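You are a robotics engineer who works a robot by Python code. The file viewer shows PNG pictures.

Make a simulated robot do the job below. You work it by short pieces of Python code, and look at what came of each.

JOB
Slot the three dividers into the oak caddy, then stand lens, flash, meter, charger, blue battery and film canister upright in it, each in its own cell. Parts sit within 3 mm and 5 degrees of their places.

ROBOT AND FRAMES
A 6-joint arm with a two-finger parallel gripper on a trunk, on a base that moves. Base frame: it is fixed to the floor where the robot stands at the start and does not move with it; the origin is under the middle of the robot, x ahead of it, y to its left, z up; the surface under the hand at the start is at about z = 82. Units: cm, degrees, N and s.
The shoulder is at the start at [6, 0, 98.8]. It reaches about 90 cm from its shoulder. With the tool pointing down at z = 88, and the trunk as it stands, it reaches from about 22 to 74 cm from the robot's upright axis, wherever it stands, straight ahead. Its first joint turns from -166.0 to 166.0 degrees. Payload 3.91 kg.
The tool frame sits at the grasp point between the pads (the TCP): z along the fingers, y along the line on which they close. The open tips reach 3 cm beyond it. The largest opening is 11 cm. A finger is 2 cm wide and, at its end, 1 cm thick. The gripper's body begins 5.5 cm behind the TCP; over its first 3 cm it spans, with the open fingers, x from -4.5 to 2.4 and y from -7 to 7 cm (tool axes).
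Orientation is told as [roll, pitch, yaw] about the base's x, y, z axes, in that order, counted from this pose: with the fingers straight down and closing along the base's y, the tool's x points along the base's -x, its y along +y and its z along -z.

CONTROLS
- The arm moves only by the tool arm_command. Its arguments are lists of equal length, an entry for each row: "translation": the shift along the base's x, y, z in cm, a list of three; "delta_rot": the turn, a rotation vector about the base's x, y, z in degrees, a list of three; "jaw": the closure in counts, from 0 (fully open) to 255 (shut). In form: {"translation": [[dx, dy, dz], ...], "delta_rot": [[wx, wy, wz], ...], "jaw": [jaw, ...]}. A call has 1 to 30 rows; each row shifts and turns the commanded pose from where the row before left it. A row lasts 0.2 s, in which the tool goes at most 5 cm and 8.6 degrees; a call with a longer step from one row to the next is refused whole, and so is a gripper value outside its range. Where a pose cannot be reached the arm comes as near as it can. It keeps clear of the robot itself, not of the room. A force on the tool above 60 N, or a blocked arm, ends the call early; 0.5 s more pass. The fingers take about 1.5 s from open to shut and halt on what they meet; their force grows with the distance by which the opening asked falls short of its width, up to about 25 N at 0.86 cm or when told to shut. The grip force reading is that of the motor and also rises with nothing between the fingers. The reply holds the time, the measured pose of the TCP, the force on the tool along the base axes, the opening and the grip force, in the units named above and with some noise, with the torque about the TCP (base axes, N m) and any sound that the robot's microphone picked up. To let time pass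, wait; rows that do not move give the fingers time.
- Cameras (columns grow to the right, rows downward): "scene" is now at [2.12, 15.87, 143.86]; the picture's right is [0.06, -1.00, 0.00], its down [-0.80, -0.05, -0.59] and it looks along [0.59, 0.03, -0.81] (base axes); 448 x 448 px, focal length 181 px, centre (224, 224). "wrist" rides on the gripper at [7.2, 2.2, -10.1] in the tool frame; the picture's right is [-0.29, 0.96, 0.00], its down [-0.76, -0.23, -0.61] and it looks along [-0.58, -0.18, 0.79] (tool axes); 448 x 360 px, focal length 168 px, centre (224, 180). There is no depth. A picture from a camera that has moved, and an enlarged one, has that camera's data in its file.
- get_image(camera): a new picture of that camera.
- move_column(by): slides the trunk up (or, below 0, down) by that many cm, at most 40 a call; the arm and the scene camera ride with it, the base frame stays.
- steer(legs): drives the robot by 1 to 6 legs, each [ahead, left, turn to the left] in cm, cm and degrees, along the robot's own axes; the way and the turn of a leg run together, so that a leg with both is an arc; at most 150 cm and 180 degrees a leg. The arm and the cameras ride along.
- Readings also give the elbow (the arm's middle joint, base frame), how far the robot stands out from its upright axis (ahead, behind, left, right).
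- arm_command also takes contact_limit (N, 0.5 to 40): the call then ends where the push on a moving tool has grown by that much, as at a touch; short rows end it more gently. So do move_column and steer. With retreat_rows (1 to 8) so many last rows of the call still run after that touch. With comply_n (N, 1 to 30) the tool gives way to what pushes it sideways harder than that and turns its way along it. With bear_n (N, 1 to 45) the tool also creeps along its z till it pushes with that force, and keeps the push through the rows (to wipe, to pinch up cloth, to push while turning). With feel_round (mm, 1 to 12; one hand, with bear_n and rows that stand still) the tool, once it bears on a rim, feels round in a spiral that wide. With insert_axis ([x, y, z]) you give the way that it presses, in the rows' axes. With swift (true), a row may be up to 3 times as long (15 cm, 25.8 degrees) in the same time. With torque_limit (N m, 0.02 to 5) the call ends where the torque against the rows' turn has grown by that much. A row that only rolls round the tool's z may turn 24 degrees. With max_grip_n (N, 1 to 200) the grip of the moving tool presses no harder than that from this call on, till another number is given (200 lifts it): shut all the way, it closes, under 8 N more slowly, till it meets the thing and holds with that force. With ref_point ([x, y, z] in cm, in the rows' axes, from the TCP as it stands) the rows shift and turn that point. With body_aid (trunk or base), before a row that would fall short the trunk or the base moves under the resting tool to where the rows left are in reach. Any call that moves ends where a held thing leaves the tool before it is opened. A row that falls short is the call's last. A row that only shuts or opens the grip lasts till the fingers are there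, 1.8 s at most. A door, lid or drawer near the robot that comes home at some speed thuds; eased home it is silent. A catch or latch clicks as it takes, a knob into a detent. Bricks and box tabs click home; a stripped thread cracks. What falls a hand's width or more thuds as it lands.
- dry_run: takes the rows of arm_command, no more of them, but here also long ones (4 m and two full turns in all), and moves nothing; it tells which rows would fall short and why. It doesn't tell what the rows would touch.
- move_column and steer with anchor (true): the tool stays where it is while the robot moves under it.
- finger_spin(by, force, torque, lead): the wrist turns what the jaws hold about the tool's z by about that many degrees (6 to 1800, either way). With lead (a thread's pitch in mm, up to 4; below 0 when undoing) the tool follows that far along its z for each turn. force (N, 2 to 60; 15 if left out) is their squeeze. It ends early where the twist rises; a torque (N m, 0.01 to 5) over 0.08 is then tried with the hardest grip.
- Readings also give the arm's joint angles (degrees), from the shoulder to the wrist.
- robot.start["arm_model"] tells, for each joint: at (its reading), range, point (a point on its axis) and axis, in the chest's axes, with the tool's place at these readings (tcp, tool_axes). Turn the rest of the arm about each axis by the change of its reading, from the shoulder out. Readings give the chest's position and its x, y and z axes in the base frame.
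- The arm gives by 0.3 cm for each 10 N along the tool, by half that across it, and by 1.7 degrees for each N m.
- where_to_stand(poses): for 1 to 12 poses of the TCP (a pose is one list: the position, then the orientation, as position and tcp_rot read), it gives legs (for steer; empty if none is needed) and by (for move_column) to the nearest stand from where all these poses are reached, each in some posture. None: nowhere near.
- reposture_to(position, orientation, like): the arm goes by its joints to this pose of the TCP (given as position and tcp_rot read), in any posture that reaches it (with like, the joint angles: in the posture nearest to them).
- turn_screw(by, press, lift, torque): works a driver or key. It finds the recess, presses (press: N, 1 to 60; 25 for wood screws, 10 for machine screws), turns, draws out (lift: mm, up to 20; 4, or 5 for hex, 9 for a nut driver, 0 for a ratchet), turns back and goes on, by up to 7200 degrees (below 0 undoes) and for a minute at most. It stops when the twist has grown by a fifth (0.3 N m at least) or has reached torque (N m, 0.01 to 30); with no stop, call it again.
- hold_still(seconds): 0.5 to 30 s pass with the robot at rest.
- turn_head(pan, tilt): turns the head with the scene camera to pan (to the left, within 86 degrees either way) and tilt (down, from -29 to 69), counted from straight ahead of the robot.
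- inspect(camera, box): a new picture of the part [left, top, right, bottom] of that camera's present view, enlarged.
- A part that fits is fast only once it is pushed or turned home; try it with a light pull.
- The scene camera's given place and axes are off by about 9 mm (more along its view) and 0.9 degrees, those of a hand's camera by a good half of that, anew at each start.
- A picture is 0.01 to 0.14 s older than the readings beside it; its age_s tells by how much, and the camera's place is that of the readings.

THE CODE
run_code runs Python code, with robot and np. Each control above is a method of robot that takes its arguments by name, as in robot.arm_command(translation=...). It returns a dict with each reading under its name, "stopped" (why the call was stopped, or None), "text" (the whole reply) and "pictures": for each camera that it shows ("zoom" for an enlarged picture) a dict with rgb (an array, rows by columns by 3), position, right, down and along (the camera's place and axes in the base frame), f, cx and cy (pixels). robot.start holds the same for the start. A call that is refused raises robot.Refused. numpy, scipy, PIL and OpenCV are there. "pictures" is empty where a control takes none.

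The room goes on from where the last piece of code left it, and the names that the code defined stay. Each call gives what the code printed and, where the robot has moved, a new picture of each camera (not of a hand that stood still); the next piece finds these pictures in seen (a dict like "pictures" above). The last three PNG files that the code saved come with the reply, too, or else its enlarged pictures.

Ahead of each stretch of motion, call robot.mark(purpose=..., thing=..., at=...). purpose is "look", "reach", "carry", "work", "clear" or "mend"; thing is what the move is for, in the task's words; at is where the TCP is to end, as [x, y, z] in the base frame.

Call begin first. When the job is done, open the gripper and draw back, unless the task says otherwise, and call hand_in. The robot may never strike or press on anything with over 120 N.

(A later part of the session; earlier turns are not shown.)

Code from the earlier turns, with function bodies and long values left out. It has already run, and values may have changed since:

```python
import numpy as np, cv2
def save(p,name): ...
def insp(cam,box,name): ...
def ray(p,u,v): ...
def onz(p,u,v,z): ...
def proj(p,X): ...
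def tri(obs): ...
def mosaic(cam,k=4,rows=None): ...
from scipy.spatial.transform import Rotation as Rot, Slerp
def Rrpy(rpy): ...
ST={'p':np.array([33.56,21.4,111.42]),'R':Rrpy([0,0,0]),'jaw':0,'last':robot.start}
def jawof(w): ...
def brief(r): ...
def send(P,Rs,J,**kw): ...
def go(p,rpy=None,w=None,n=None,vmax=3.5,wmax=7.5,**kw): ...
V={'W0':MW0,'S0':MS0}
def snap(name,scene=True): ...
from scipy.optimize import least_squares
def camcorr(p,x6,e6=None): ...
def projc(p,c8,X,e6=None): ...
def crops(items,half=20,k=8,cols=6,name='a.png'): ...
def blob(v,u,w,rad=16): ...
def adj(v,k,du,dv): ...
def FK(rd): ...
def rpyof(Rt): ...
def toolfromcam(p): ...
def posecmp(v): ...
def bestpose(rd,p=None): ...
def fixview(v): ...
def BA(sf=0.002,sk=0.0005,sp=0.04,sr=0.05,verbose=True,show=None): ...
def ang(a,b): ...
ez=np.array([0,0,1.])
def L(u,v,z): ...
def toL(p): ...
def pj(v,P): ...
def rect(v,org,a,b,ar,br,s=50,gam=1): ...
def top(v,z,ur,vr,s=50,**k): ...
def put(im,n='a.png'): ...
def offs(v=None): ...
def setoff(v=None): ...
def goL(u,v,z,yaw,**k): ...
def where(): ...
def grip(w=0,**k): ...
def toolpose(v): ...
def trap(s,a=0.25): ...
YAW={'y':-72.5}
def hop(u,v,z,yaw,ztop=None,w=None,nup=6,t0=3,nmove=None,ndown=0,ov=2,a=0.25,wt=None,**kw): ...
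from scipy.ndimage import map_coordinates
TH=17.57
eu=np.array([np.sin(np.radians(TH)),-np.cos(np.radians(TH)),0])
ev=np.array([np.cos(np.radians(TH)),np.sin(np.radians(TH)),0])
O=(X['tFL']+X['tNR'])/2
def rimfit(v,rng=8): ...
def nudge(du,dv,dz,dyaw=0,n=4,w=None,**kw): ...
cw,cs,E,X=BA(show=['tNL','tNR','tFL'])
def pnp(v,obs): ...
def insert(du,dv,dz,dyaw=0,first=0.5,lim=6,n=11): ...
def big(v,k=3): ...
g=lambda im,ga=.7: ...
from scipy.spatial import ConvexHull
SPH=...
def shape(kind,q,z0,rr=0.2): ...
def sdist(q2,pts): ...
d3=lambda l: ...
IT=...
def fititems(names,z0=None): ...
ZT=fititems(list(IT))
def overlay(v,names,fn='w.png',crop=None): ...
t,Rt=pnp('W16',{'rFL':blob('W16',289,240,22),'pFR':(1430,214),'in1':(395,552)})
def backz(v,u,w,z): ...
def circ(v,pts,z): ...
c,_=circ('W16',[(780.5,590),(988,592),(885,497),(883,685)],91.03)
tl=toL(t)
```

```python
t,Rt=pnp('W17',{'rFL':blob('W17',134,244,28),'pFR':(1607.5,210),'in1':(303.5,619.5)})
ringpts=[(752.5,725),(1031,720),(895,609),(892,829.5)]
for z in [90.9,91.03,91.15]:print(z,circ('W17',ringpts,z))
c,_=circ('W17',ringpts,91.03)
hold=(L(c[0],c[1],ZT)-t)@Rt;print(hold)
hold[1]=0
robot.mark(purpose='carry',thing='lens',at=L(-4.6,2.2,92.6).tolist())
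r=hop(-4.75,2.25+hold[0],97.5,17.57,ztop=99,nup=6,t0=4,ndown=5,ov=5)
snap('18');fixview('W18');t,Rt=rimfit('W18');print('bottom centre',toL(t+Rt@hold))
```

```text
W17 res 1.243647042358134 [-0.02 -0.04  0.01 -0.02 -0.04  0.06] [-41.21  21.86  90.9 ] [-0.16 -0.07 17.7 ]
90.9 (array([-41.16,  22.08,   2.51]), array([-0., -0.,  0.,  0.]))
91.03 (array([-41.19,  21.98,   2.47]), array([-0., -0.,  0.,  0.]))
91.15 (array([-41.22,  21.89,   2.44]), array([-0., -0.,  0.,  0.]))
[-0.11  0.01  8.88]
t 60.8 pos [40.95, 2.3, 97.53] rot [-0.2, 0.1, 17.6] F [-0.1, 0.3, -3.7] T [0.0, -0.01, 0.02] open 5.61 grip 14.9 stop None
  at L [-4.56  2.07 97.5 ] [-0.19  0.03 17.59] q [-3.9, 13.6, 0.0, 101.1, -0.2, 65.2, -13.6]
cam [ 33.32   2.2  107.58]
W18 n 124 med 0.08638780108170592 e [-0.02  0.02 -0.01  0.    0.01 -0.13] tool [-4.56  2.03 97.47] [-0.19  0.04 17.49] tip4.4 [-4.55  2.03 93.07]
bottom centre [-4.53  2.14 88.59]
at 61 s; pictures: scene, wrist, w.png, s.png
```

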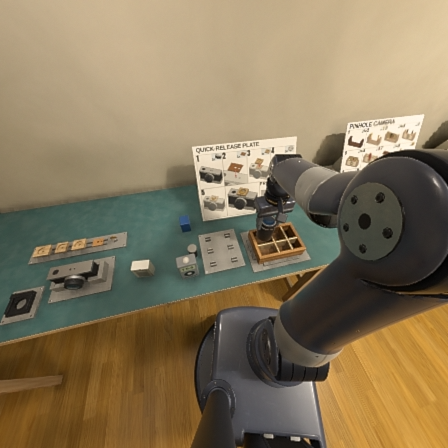

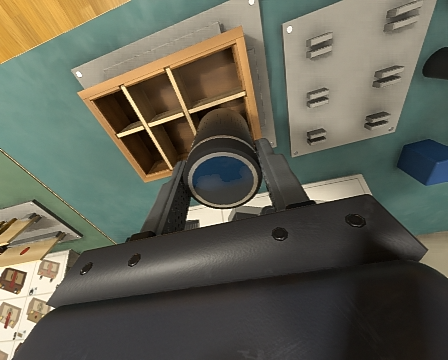

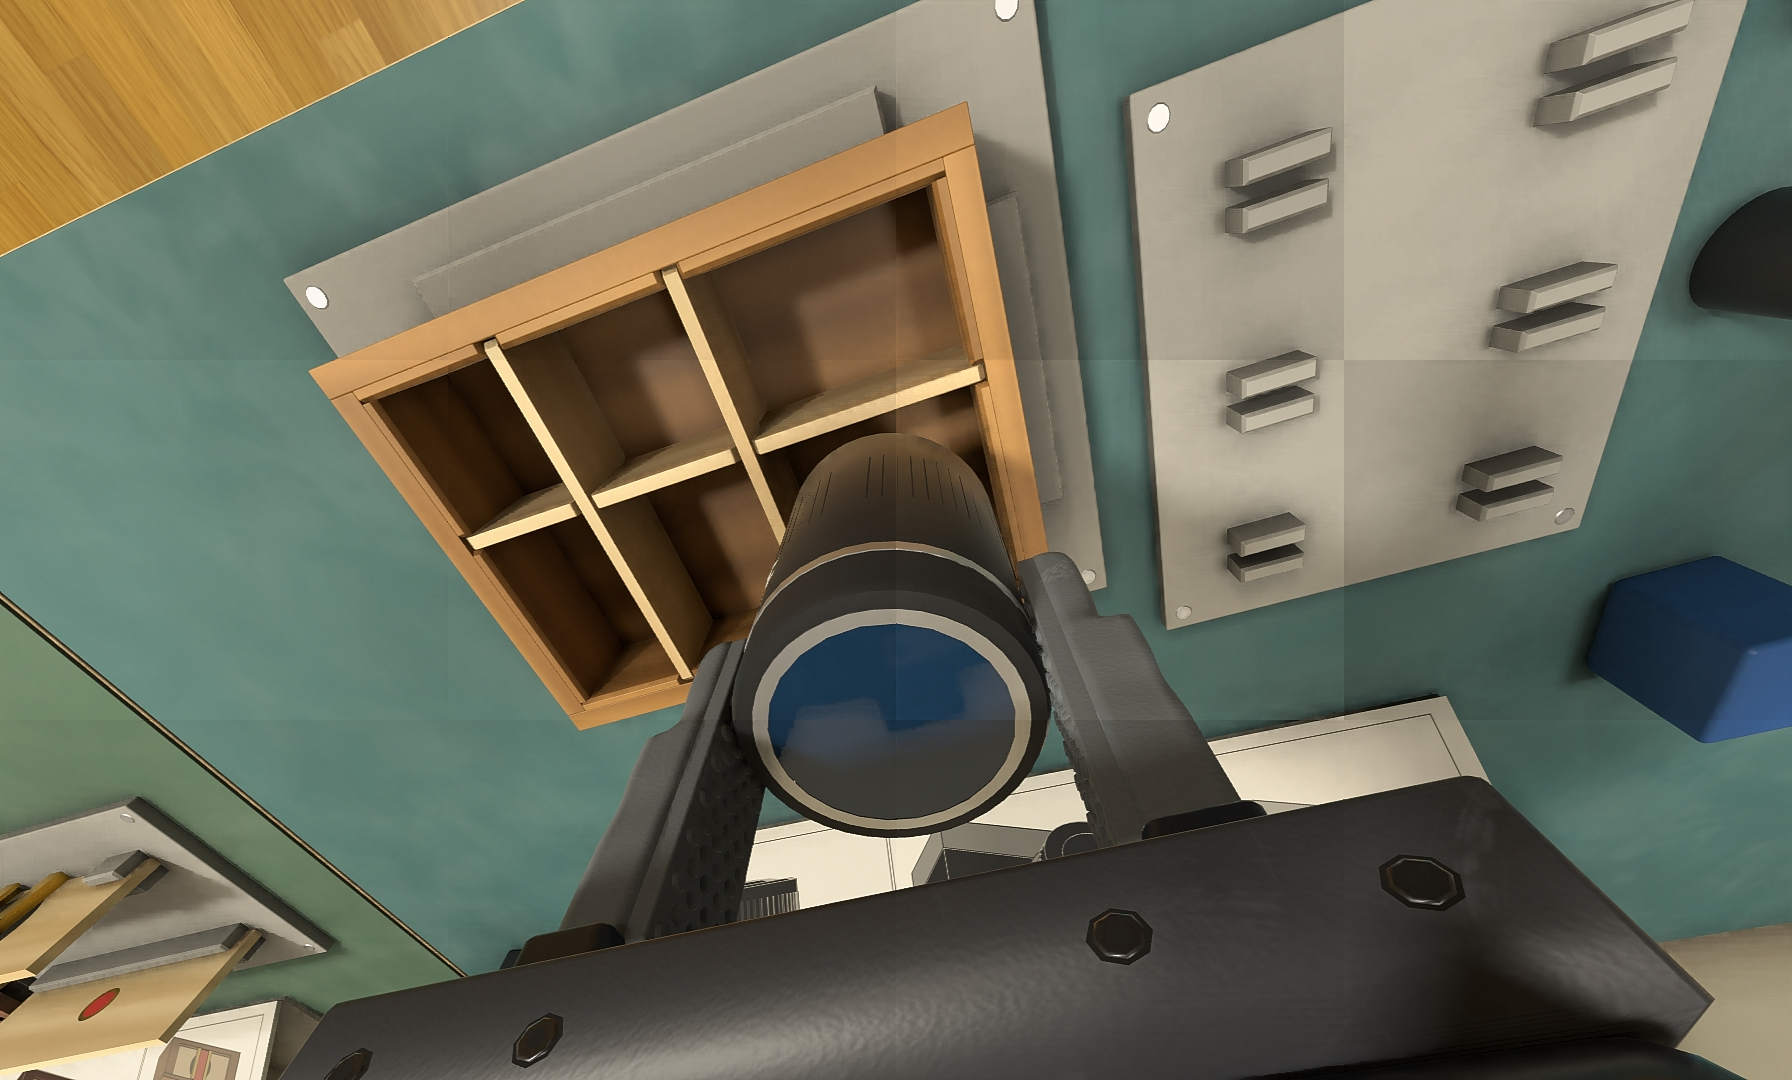

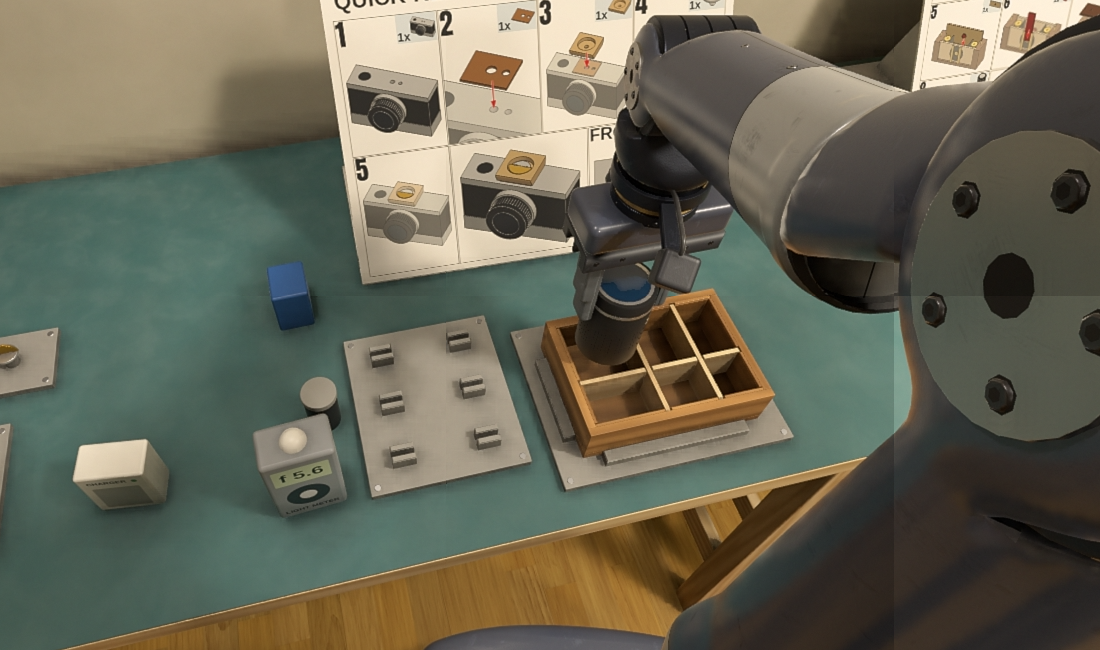

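```python
r=insert(-0.06,0.05,92.42-97.47,0,lim=7)
snap('19');fixview('W19');t,Rt=rimfit('W19');print('bottom centre',toL(t+Rt@hold))
print('card BR',toL(backz('Sall16',1171,829,82.4)),'table edge',toL(backz('Sall16',1447,1027,82)),toL(backz('Sall16',0,1372,82)),'leg',toL(backz('S0',1140,1212,0)),toL(backz('S0',1127,1193,0)),'trunk',toL(backz('S0',885,1242,80)),toL(backz('S0',960,1226,80)))
print([toL(backz('Sall16',1188,546,z)) for z in (104,108,112)])
```

```text
t 63.9 pos [41.06, 2.41, 92.54] rot [-0.1, 0.0, 17.6] F [0.8, 0.6, -1.3] T [0.0, 0.02, 0.02] open 5.61 grip 14.9 stop None
  at L [-4.63  2.14 92.5 ] [-0.14 -0.07 17.61] q [-4.0, 18.4, 0.0, 105.4, -0.2, 56.0, -13.5]
cam [ 33.23   2.35 102.56]
W19 n 116 med 0.10482023797421716 e [ 0.03  0.05  0.   -0.01  0.03 -0.12] tool [-4.67  2.13 92.48] [-0.19 -0.02 17.49] tip4.4 [-4.65  2.13 88.08]
bottom centre [-4.64  2.24 83.6 ]
card BR [17.04 17.65 82.4 ] table edge [ 31.8  -11.95  82.  ] [-89.69 -11.99  82.  ] leg [26.37 -7.68  0.  ] [25.41 -3.91  0.  ] trunk [-25.53 -17.85  80.  ] [-19.12 -18.09  80.  ]
[array([ 23.06,  40.52, 104.  ]), array([ 18.04,  33.58, 108.  ]), array([ 13.02,  26.64, 112.  ])]
at 64 s; pictures: scene, wrist, w.png, s.png
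```

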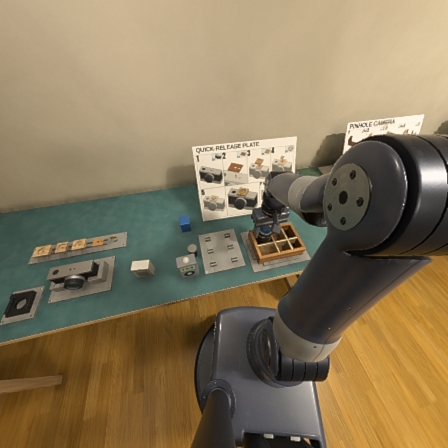

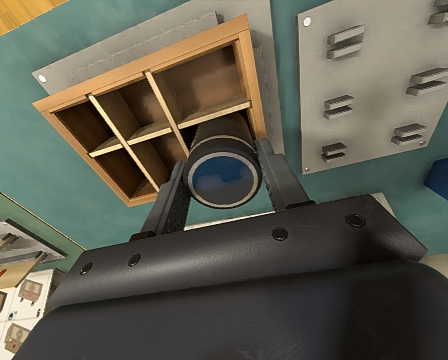

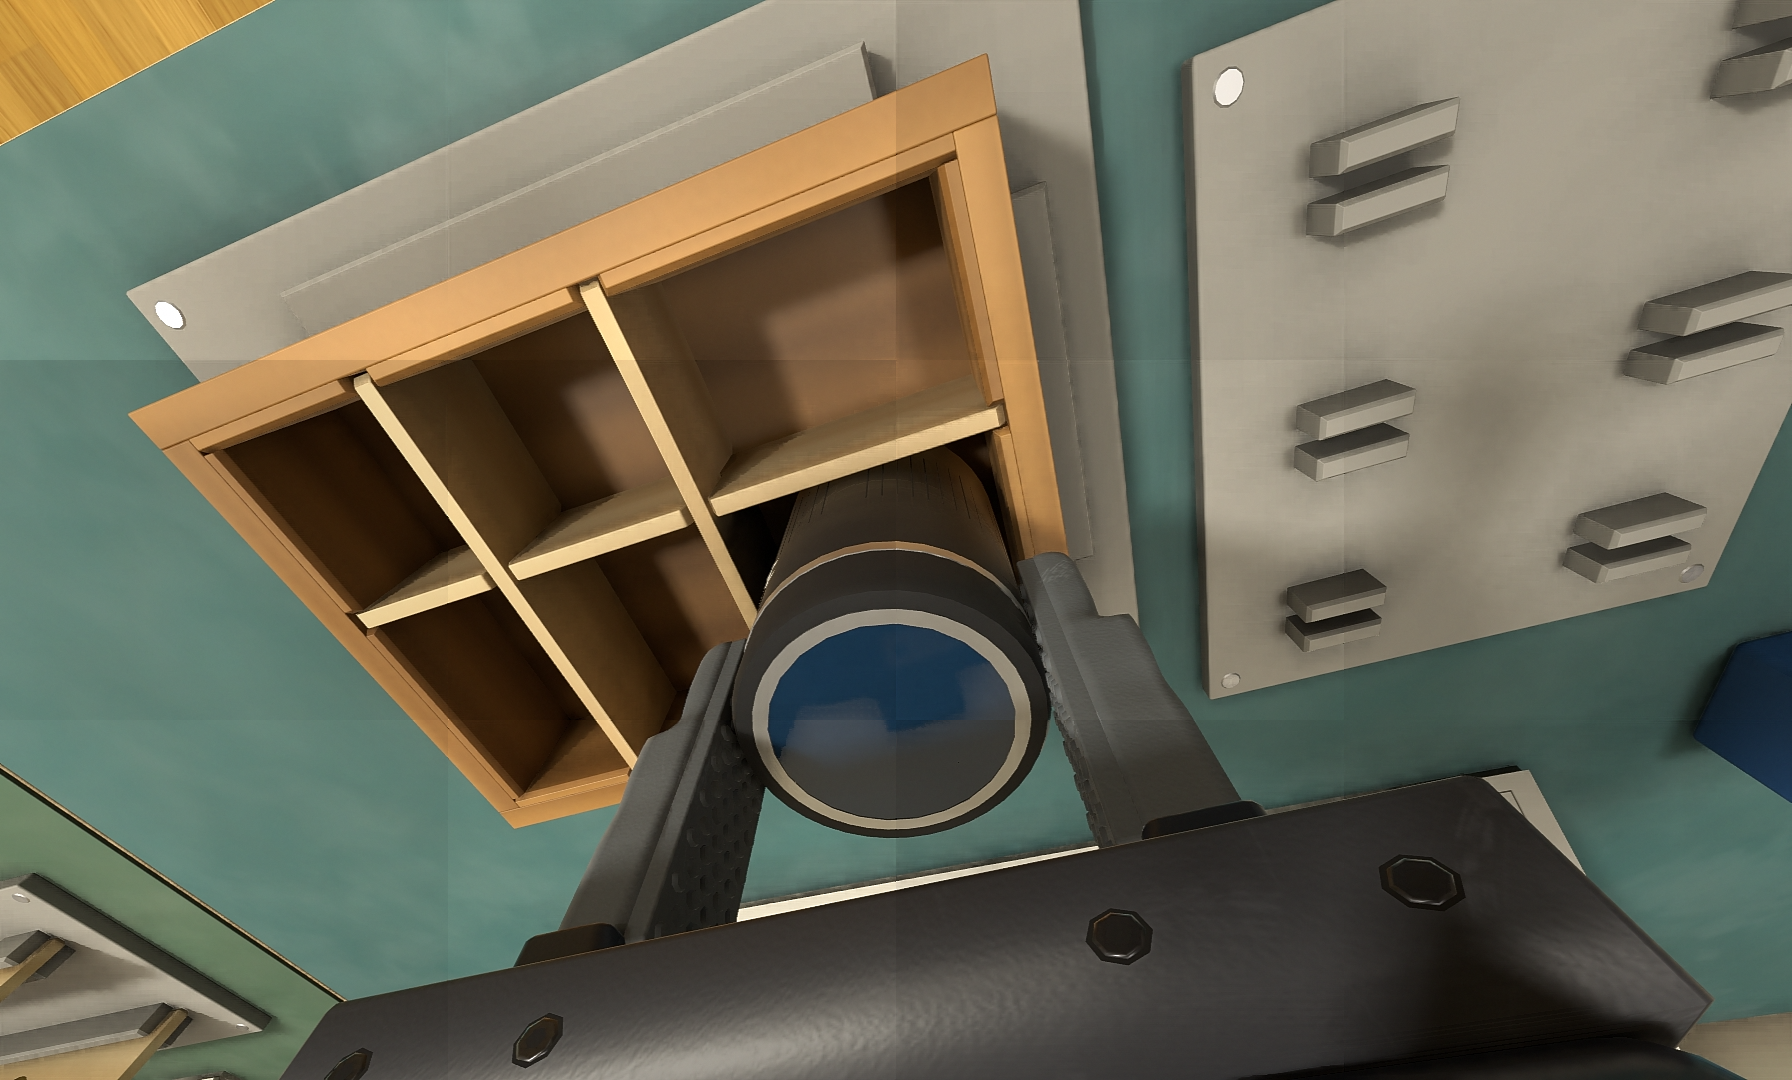

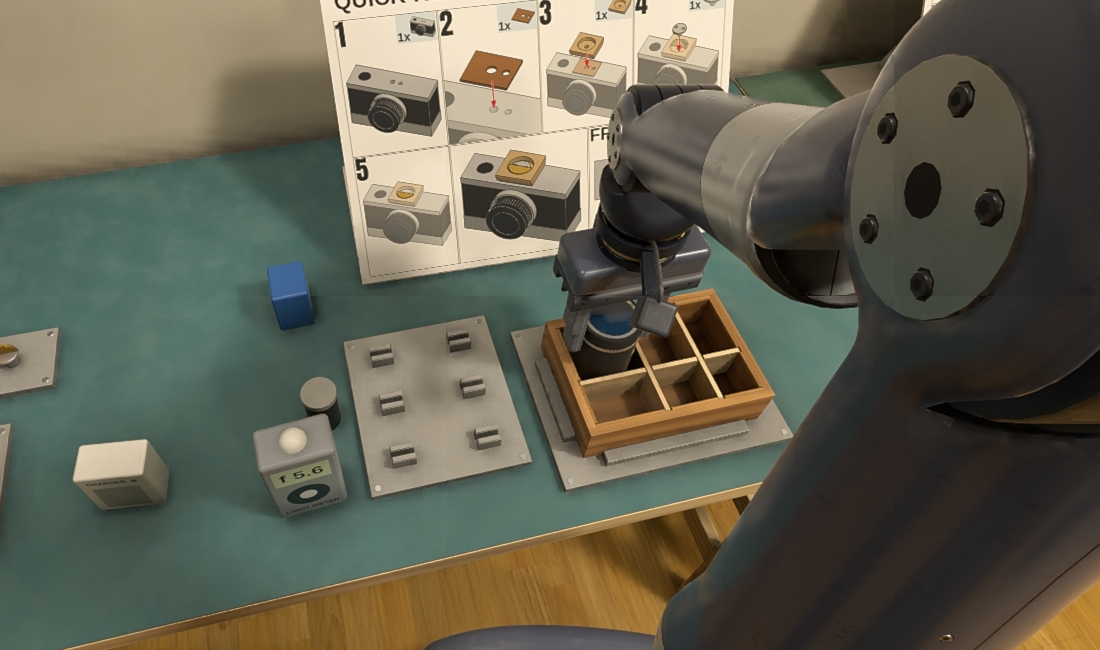

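```python
robot.mark(purpose='clear',thing='lens',at=L(-4.6,2.2,98).tolist())
grip(7.5)
r=nudge(0,0,5.6,0,n=5)
snap('20');fixview('W20');t,Rt=rimfit('W20')
pf=L(26.07,26.83,0)
print(robot.where_to_stand(poses=[[pf[0],pf[1],89.8,0,0,92.1],[pf[0],pf[1],98,0,0,92.1]])['text'])
d=L(26.07,26.83,95)-ST['p']
print(robot.dry_run(translation=[d.tolist(),[0,0,-5]],delta_rot=[[0,0,74.5],[0,0,0]],jaw=[80,80])['text'])
```

```text
t 64.5 pos [41.09, 2.46, 92.5] rot [-0.2, 0.0, 17.6] F [0.1, 0.0, -0.1] T [-0.03, 0.03, 0.0] open 7.52 grip 0.0 stop None
t 65.9 pos [41.05, 2.49, 98.07] rot [-0.2, 0.0, 17.6] F [0.0, 1.0, -0.3] T [-0.03, 0.02, -0.01] open 7.52 grip 0.1 stop None
  at L [-4.68  2.18 98.05] [-0.2  -0.07 17.59] q [-4.1, 13.2, 0.0, 100.5, -0.2, 66.1, -13.4]
cam [ 33.33   2.53 108.16]
W20 n 137 med 0.1313386427633175 e [ 0.06 -0.04 -0.06 -0.01 -0.01 -0.13] tool [-4.66  2.2  97.98] [-0.21 -0.04 17.5 ] tip4.4 [-4.64  2.2  93.58]
legs: [[7.5, -22.5, 0.0]]
by: 10.0
would fall short: row 1, 2 (row 1: joint 3 at its end (1 is at the shoulder); short by 2.8 cm and 5.0 degrees; no clear posture reaches the last pose from here; it does with the base 10.0 cm ahead and 0.0 to the left; it does with the tool turned by [1.0, -30.0, 0.0] degrees about the base axes; with body_aid the robot looks for a place from which the rows are in reach)
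at 66 s; pictures: scene, wrist, w.png, s.png
```

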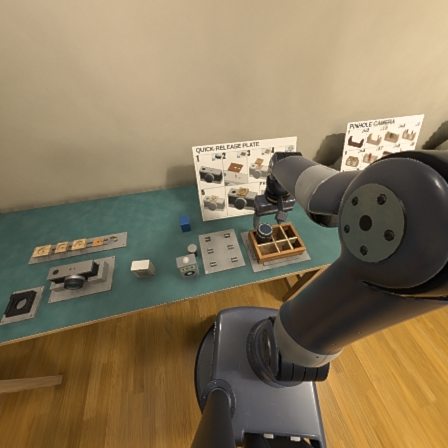

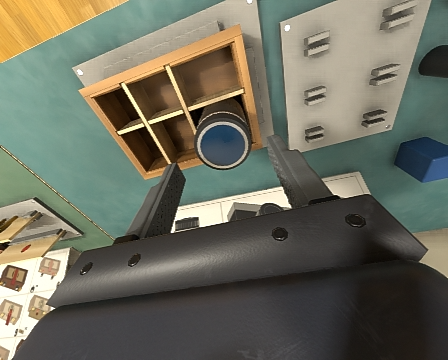

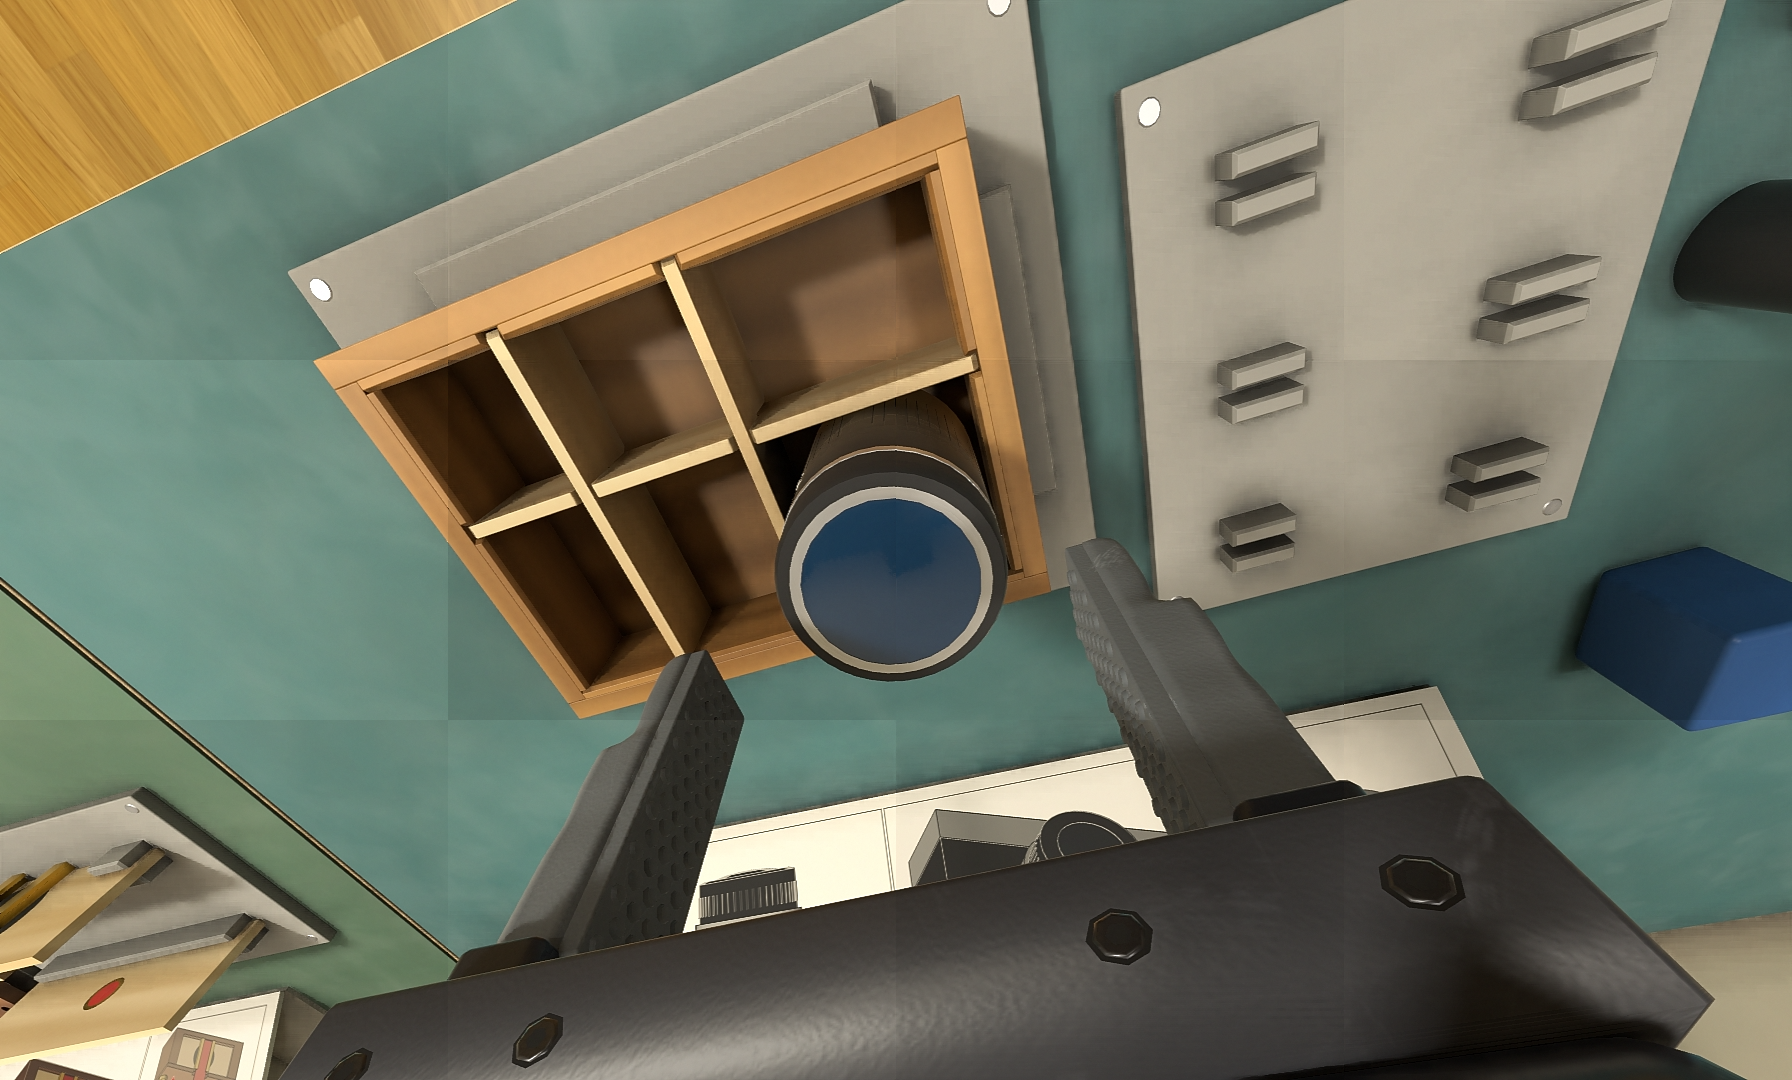

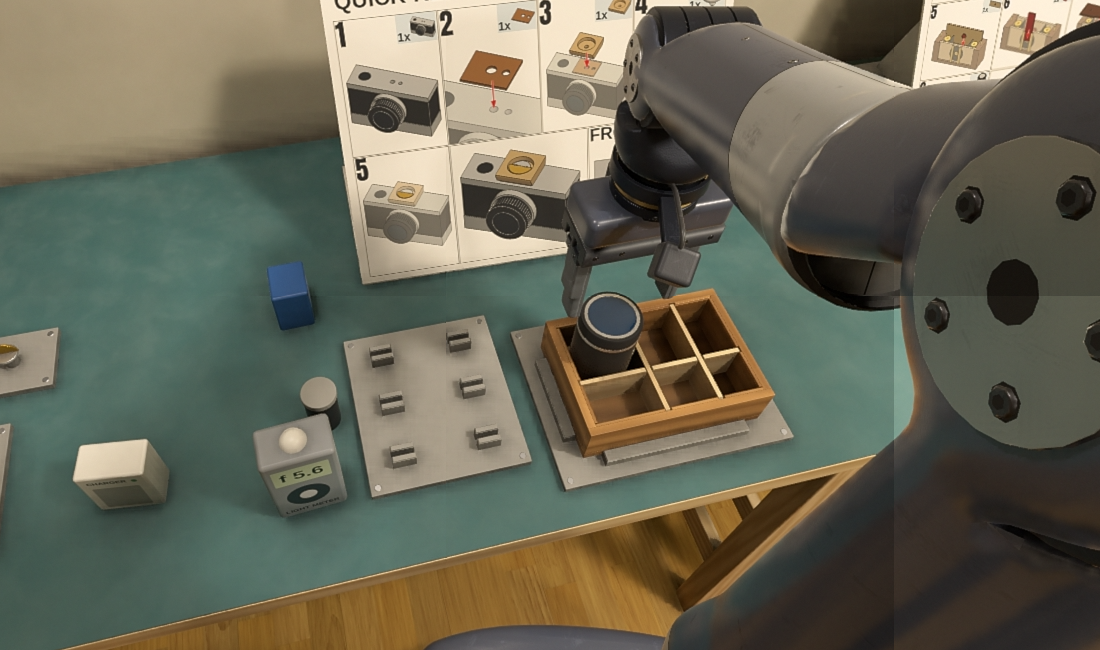

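```python
print('lens',circ('W20',[(790,578),(993,578),(893,487),(891,673)],92.68))
robot.mark(purpose='reach',thing='flash',at=L(26.07,26.83,89.8).tolist())
d=15*eu
r=robot.steer(legs=[[float(d[0]),float(d[1]),0]]);print(r['text'])
ST['last']=r;where()
t,Rt=bestpose(r);ST['p']=t.copy();y=rpyof(Rt)[2];ST['R']=Rrpy([0,0,y]);YAW['y']=y
snap('21');fixview('W21')
print({k:pj('W21',X[k]) for k in ['cNR','tNR','tFL','tNL','rFR']})
print({k:pj('S21',X[k])-[450,600] for k in ['cNR','rNL','tFL','tNL','pFR']})
```

```text
lens (array([-4.66,  2.17,  2.44]), array([ 0.,  0., -0., -0.]))
time: 67.5
position: [45.43, -11.82, 98.05]
tcp_rot: [-0.1, 0.0, 17.6]
force: [0.5, -0.5, 0.1]
ft_torque: [-0.03, -0.02, 0.03]
opening: 7.52
grip_force: 0.1
joint angles: [-4.1, 13.3, 0.0, 100.5, -0.2, 66.1, -13.4]
elbow: [15.85, -14.05, 134.92]
trunk travel left (down, up): [-42.8, 16.2]
robot x, y, heading: [4.85, -14.43, -0.0]
stands out: [45.7, 29.6, 29.6, 29.6]
chest position: [4.5, -14.38, 98.73]
chest axes: [[1.0, 0.0, -0.0004], [0.0, 1.0, -0.0004], [0.0004, 0.0004, 1.0]]
head pan, tilt: [3.3, 53.6]
  at L [10.37  2.03 97.98] [-0.14 -0.02 17.59] q [-4.1, 13.3, 0.0, 100.5, -0.2, 66.1, -13.4]
cam [ 37.87 -11.91 108.16]
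{'cNR': array([768.16, 103.44]), 'tNR': array([845.41, 149.73]), 'tFL': array([1566.46,  457.47]), 'tNL': array([1767.88, -225.6 ]), 'rFR': array([1596.32,  498.1 ])}
{'cNR': array([635.67, 465.  ]), 'rNL': array([206.51, 524.89]), 'tFL': array([394.3, 350.3]), 'tNL': array([422.28, 472.32]), 'pFR': array([-107.45,  361.02])}
at 67 s; pictures: scene, wrist, w.png, s.png
```

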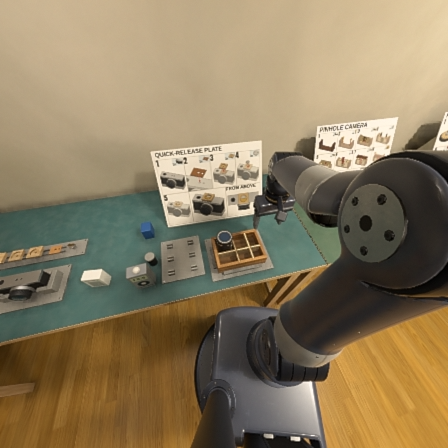

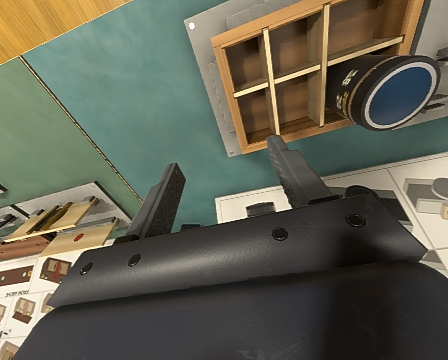

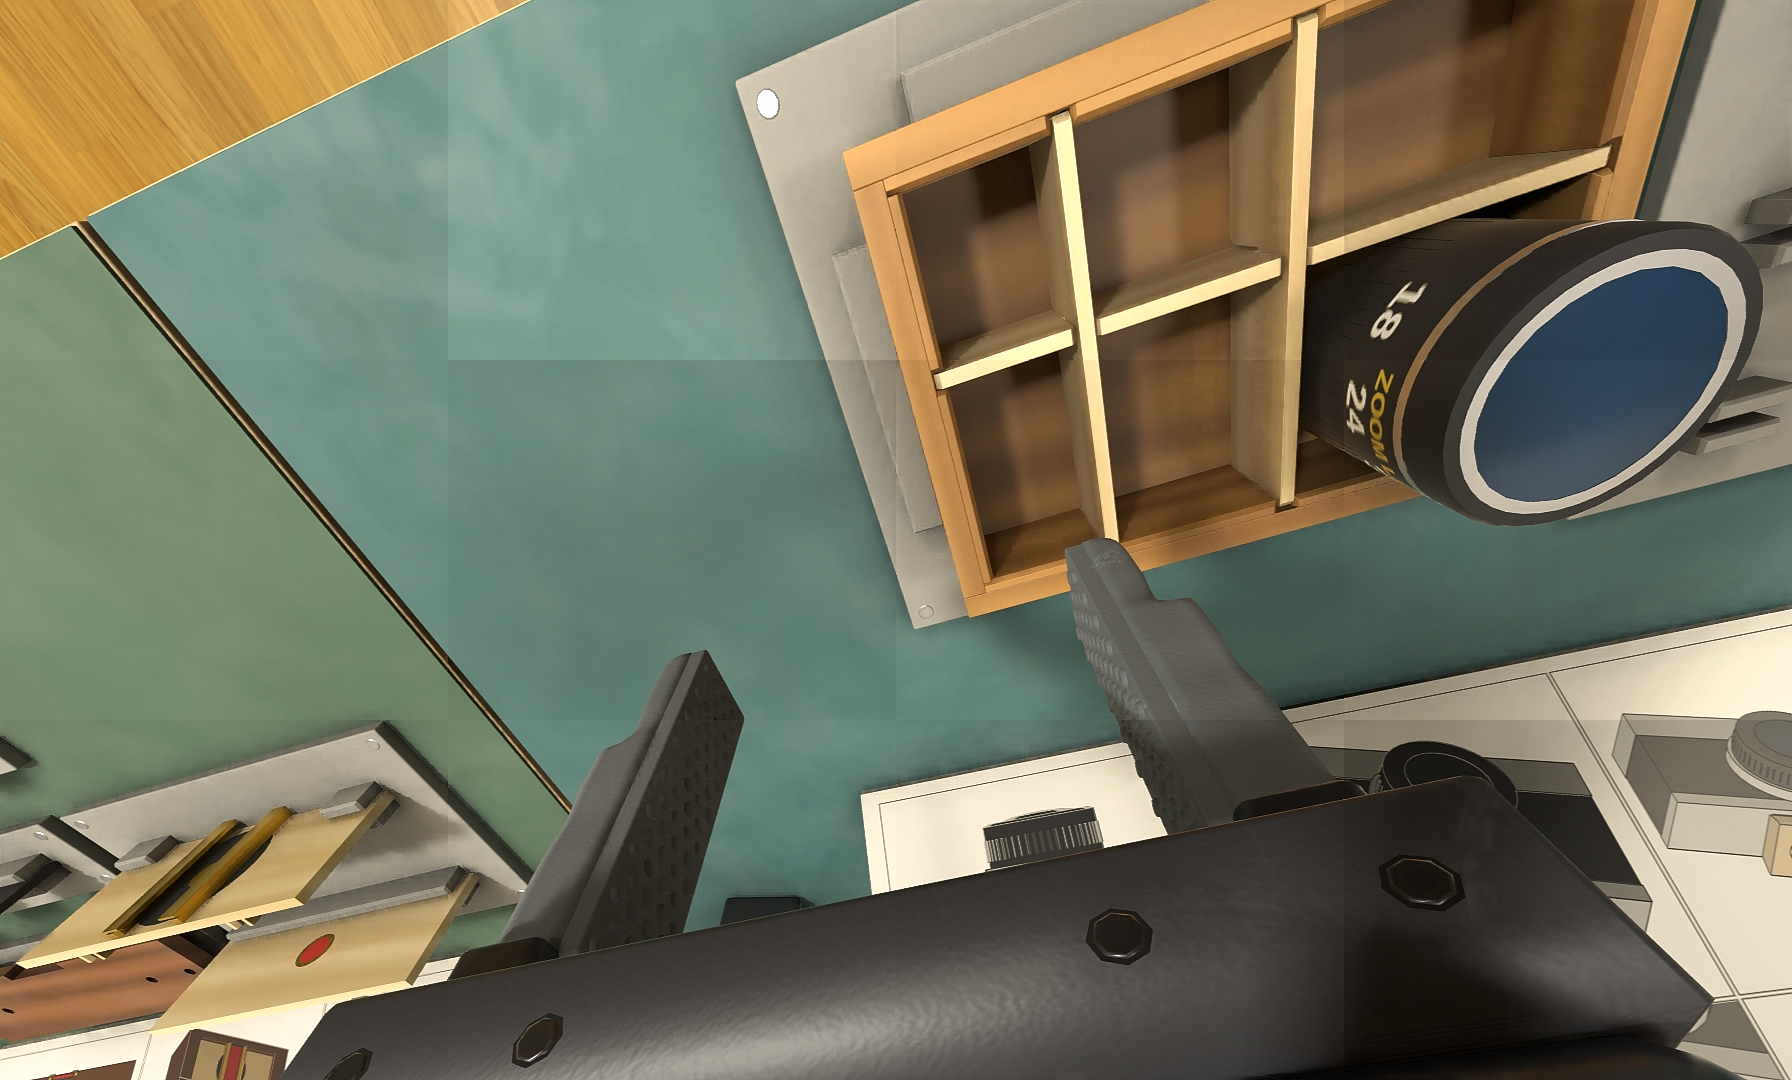

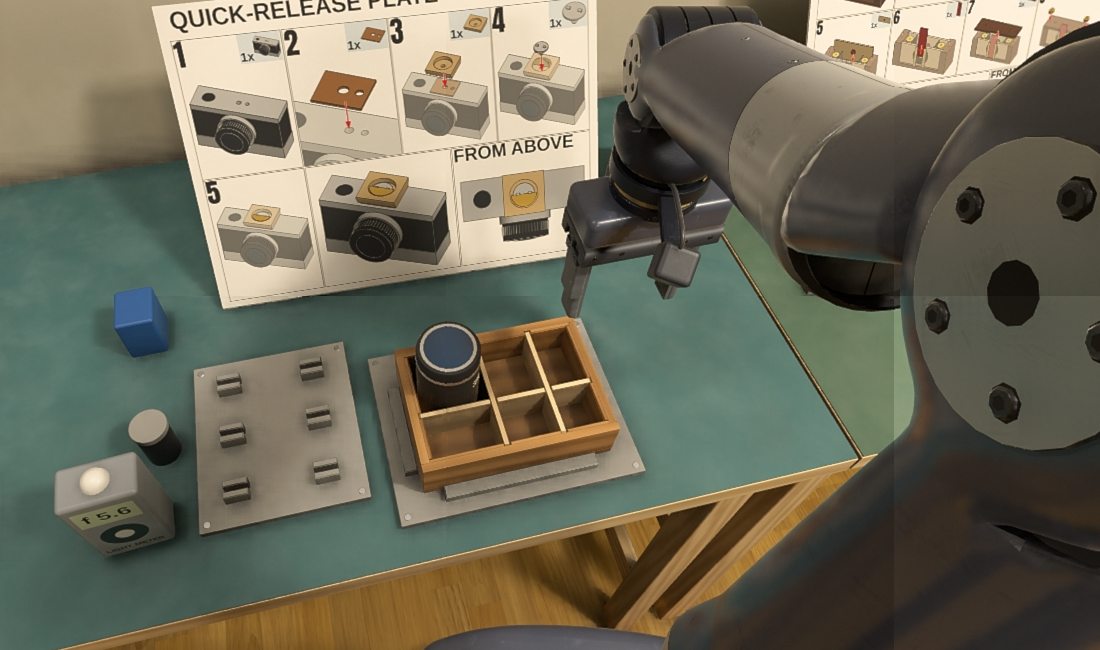

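```python
print(toL(backz('W21',728,898,ZT)),toL(backz('W21',800,897,ZT)),toL(backz('W21',861,795,82.6)))
def bez(ctrl,u,v,z,yaw,n,w=None,a=.25,zfun=None,dry=False,t0=0,**kw):
    p0=ST['p'].copy();p1=L(u,v,z);pc=L(*ctrl,0);y0=YAW['y'];i=np.arange(1,n+t0+1);e=trap((i-t0)/n,a)[:,None]
    P=(1-e)**2*p0+2*e*(1-e)*pc+e*e*p1;P[:,2]=p0[2]+(z-p0[2])*e[:,0] if zfun is None else zfun(i)
    j1=ST['jaw'] if w is None else jawof(w);J=np.round(ST['jaw']+(j1-ST['jaw'])*e[:,0])
    ys=y0+(yaw-y0)*e[:,0]
    if dry:
        print(robot.dry_run(translation=np.diff(np.vstack([p0,P]),axis=0).tolist(),delta_rot=[[0,0,float(x)] for x in np.diff(np.r_[y0,ys])],jaw=[int(j) for j in J])['text']);return toL(P)
    r=send(list(P),[Rrpy([0,0,x]) for x in ys],J,**kw);YAW['y']=yaw;where();return r
print(bez((24,7),26.07,26.85,95.3,92.1,13,dry=True))
```

```text
[27.25 23.51 82.01] [23.1  24.7  82.01] [16.72 17.31 82.6 ]
every row is in reach
[[10.8   2.19 97.94]
 [12.04  2.72 97.81]
 [14.01  3.74 97.6 ]
 [16.32  5.34 97.33]
 [18.42  7.26 97.05]
 [20.27  9.49 96.78]
 [21.88 12.03 96.5 ]
 [23.25 14.89 96.23]
 [24.38 18.06 95.95]
 [25.25 21.51 95.68]
 [25.76 24.4  95.47]
 [26.   26.23 95.34]
 [26.07 26.85 95.3 ]]
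at 67 s; pictures: scene, wrist
```

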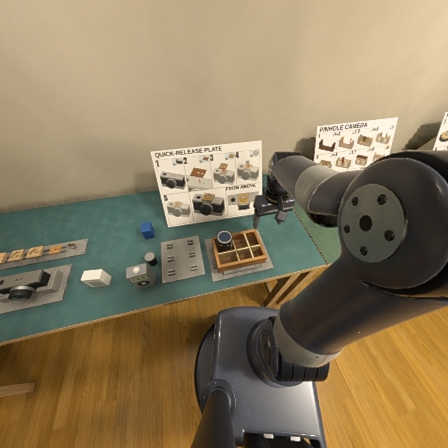

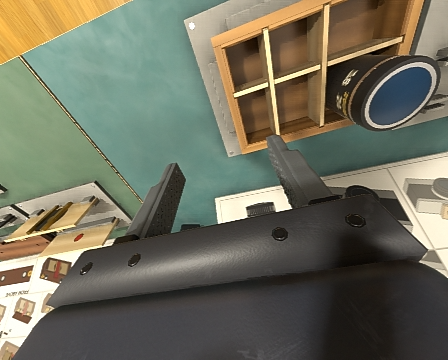

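```python
r=bez((25,7),25.95,26.85,95.0,92.1,13,w=7.6)
snap('22');fixview('W22');overlay('W22',['flash'])
```

```text
t 70.6 pos [73.76, -19.2, 95.03] rot [-0.4, -0.2, 92.1] F [-1.1, -0.1, -1.5] T [-0.02, 0.02, 0.03] open 7.52 grip 0.1 stop None
  at L [25.95 26.88 94.99] [-0.33 -0.2  92.1 ] q [4.4, 59.5, 0.0, 32.5, 0.2, 87.7, -96.5]
cam [ 71.67 -26.5  105.11]
at 71 s; pictures: scene, wrist, s.png, w.png
```

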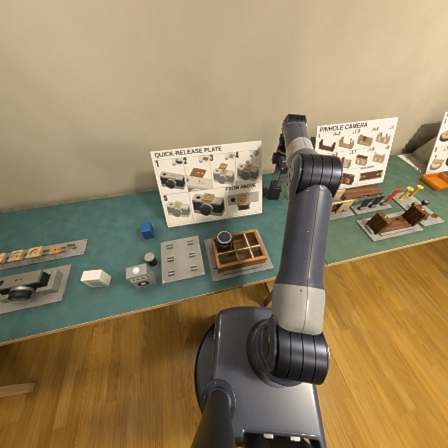

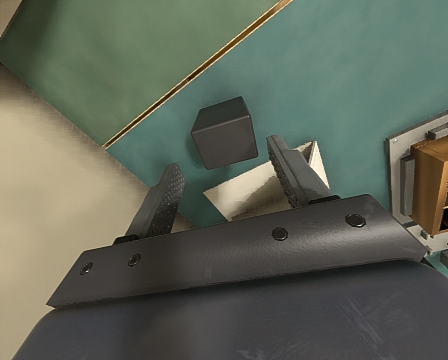

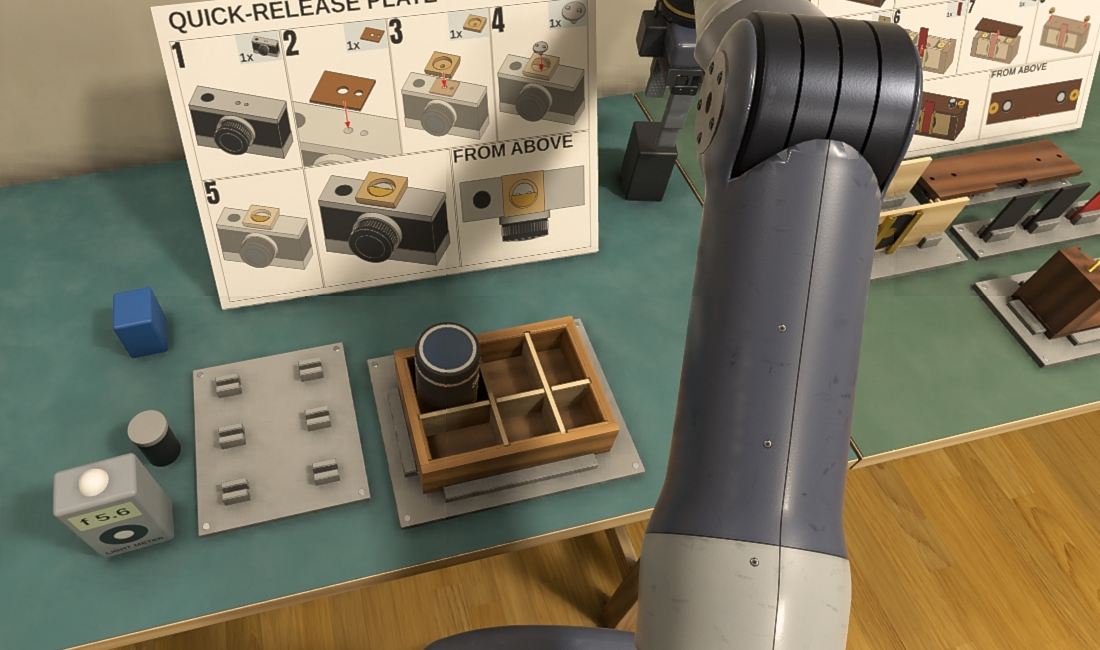

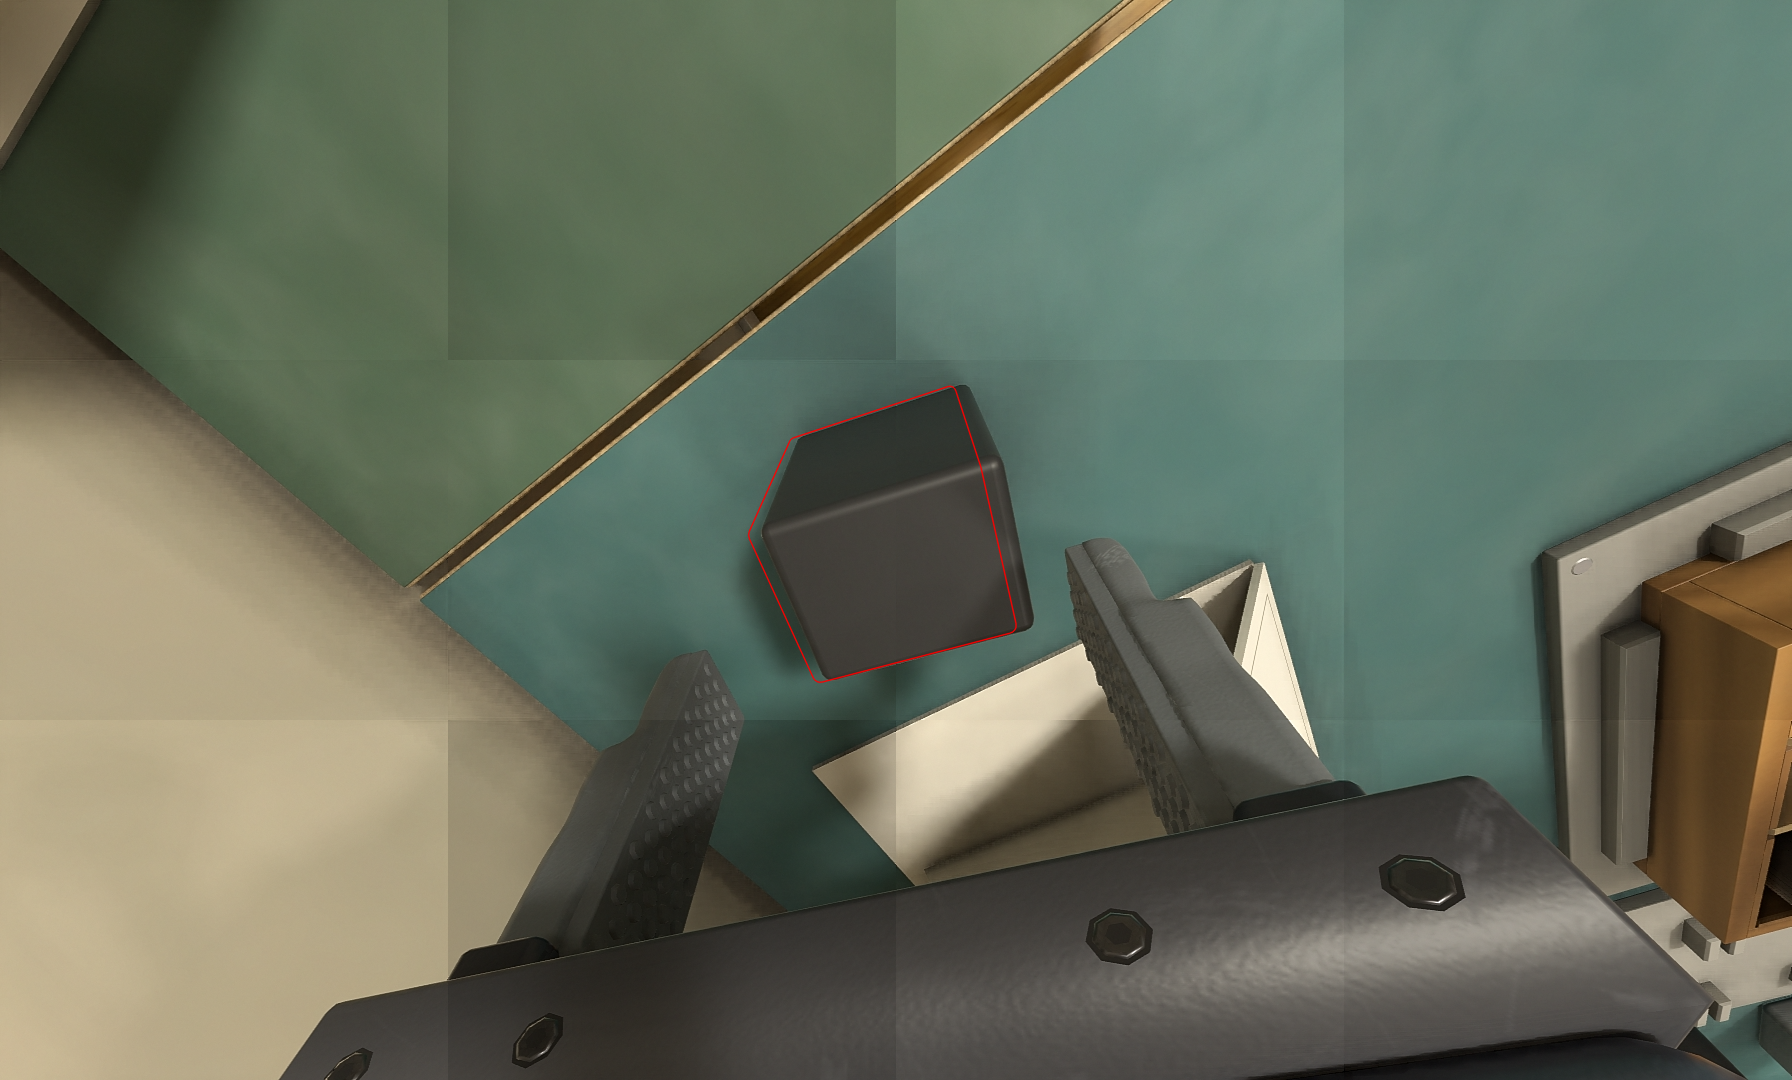

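```python
def autosil(n,v,rg=6,step=12,thr=12,mask=None):
    it=IT[n];q=pj(v,shape(it['kind'],it['q'],it.get('z0',ZT),it['rr']));h=q[ConvexHull(q).vertices];h=np.vstack([h,h[:1]])
    sl=np.r_[0,np.cumsum(np.linalg.norm(np.diff(h,axis=0),axis=1))];g=np.asarray(V[v]['rgb']).astype(float);out=[]
    for s in np.arange(0,sl[-1],step):
        i=np.searchsorted(sl,s,'right')-1;d=(h[i+1]-h[i])/(sl[i+1]-sl[i]);p=h[i]+d*(s-sl[i]);nn=np.array([d[1],-d[0]])
        if not(rg+4<p[0]<g.shape[1]-rg-4 and rg+4<p[1]<g.shape[0]-rg-4) or (mask and not mask(p)):continue
        ts=np.arange(-rg-1,rg+1.01,.25)
        pr=np.mean([np.stack([map_coordinates(g[...,c],[(p+k*d+ts[:,None]*nn-.5)[:,1],(p+k*d+ts[:,None]*nn-.5)[:,0]],order=1) for c in range(3)],1) for k in(-2,0,2)],0)
        gr=np.linalg.norm(pr[8:]-pr[:-8],axis=1);j=gr.argmax()
        if gr[j]>thr and 1<j<len(gr)-2:
            w=np.clip(gr-.7*gr[j],0,None)*(abs(np.arange(len(gr))-j)<6);out.append(p+nn*(ts[4:-4]*w).sum()/w.sum())
    return np.array(out)
def refit(n,views,fix=(),rgs=(8,4),mask=None):
    it=IT[n];free=[i for i in range(len(it['q'])) if i not in fix]
    for rg in rgs:
        obs={v:autosil(n,v,rg,step=12 if v[0]=='W' else 4,mask=mask) for v in views};q0=np.array(it['q'],float)
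        def full(x):q=q0.copy();q[free]=x;return q
        f=lambda x:np.concatenate([sdist(pj(v,shape(it['kind'],full(x),it.get('z0',ZT),it['rr'])),p) for v,p in obs.items()])
        s=least_squares(f,q0[free],loss='cauchy');it['q']=full(s.x)
    print(n,it['q'],'n',len(s.fun),'med',np.median(abs(s.fun)));return it['q']
IT['flash']['q'][:2]+=[-.13,-.35]
refit('flash',['W22'],rgs=(10,5,3));overlay('W22',['flash'],crop=(650,300,1150,750))
print(toL(V['W22']['tcp']))
```

```text
flash [ 25.91  26.49 -15.64   4.44   5.65   7.76] n 76 med 0.15244457984829296
[25.9  26.84 94.99]
at 71 s; pictures: w.png
```

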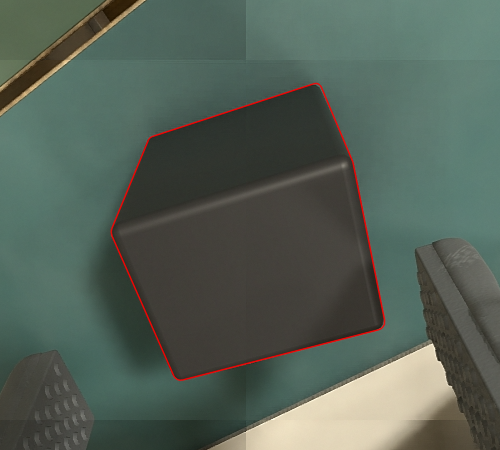

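```python
q=IT['flash']['q'];tl=toL(V['W22']['tcp']);yw=rpyof(V['W22']['Rt'])[2]
r=nudge(q[0]-tl[0],q[1]-tl[1],89.75-tl[2],TH+q[2]+90-yw,n=6,w=7.0)
r=grip(0,max_grip_n=18)
snap('23',scene=False);fixview('W23')
refit('flash',['W23'],fix=(3,4),rgs=(8,4,3));overlay('W23',['flash'])
def inhand(n,v):
    q=IT[n]['q'];t,Rt=toolpose(v);h=(L(q[0],q[1],IT[n].get('z0',ZT))-t)@Rt;print('hold',h,'tool',toL(t),rpyof(Rt),'rel yaw',(TH+q[2]-rpyof(Rt)[2]) if IT[n]['kind']=='box' else 0);return h
hold=inhand('flash','W23')
```

```text
t 72.8 pos [73.32, -19.4, 89.85] rot [-0.1, -0.1, 92.0] F [-0.2, -1.5, -0.8] T [0.01, 0.06, -0.02] open 6.95 grip 0.0 stop None
  at L [26.   26.41 89.74] [-0.08 -0.16 92.03] q [4.6, 61.0, 0.0, 38.8, 0.2, 80.1, -96.7]
t 74.1 pos [73.53, -19.19, 89.73] rot [-0.1, -0.1, 92.0] F [0.5, -0.9, 0.0] T [0.02, -0.06, -0.03] open 5.69 grip 14.0 stop None
cam [ 71.46 -26.62  99.87]
flash [ 25.86  26.57 -15.83   4.44   5.65   7.7 ] n 98 med 0.3376491885453561
hold [-0.03  0.03  7.72] tool [25.9  26.57 89.73] [-0.11 -0.1  91.98] rel yaw -90.23643468333327
at 74 s; pictures: scene, wrist, w.png
```

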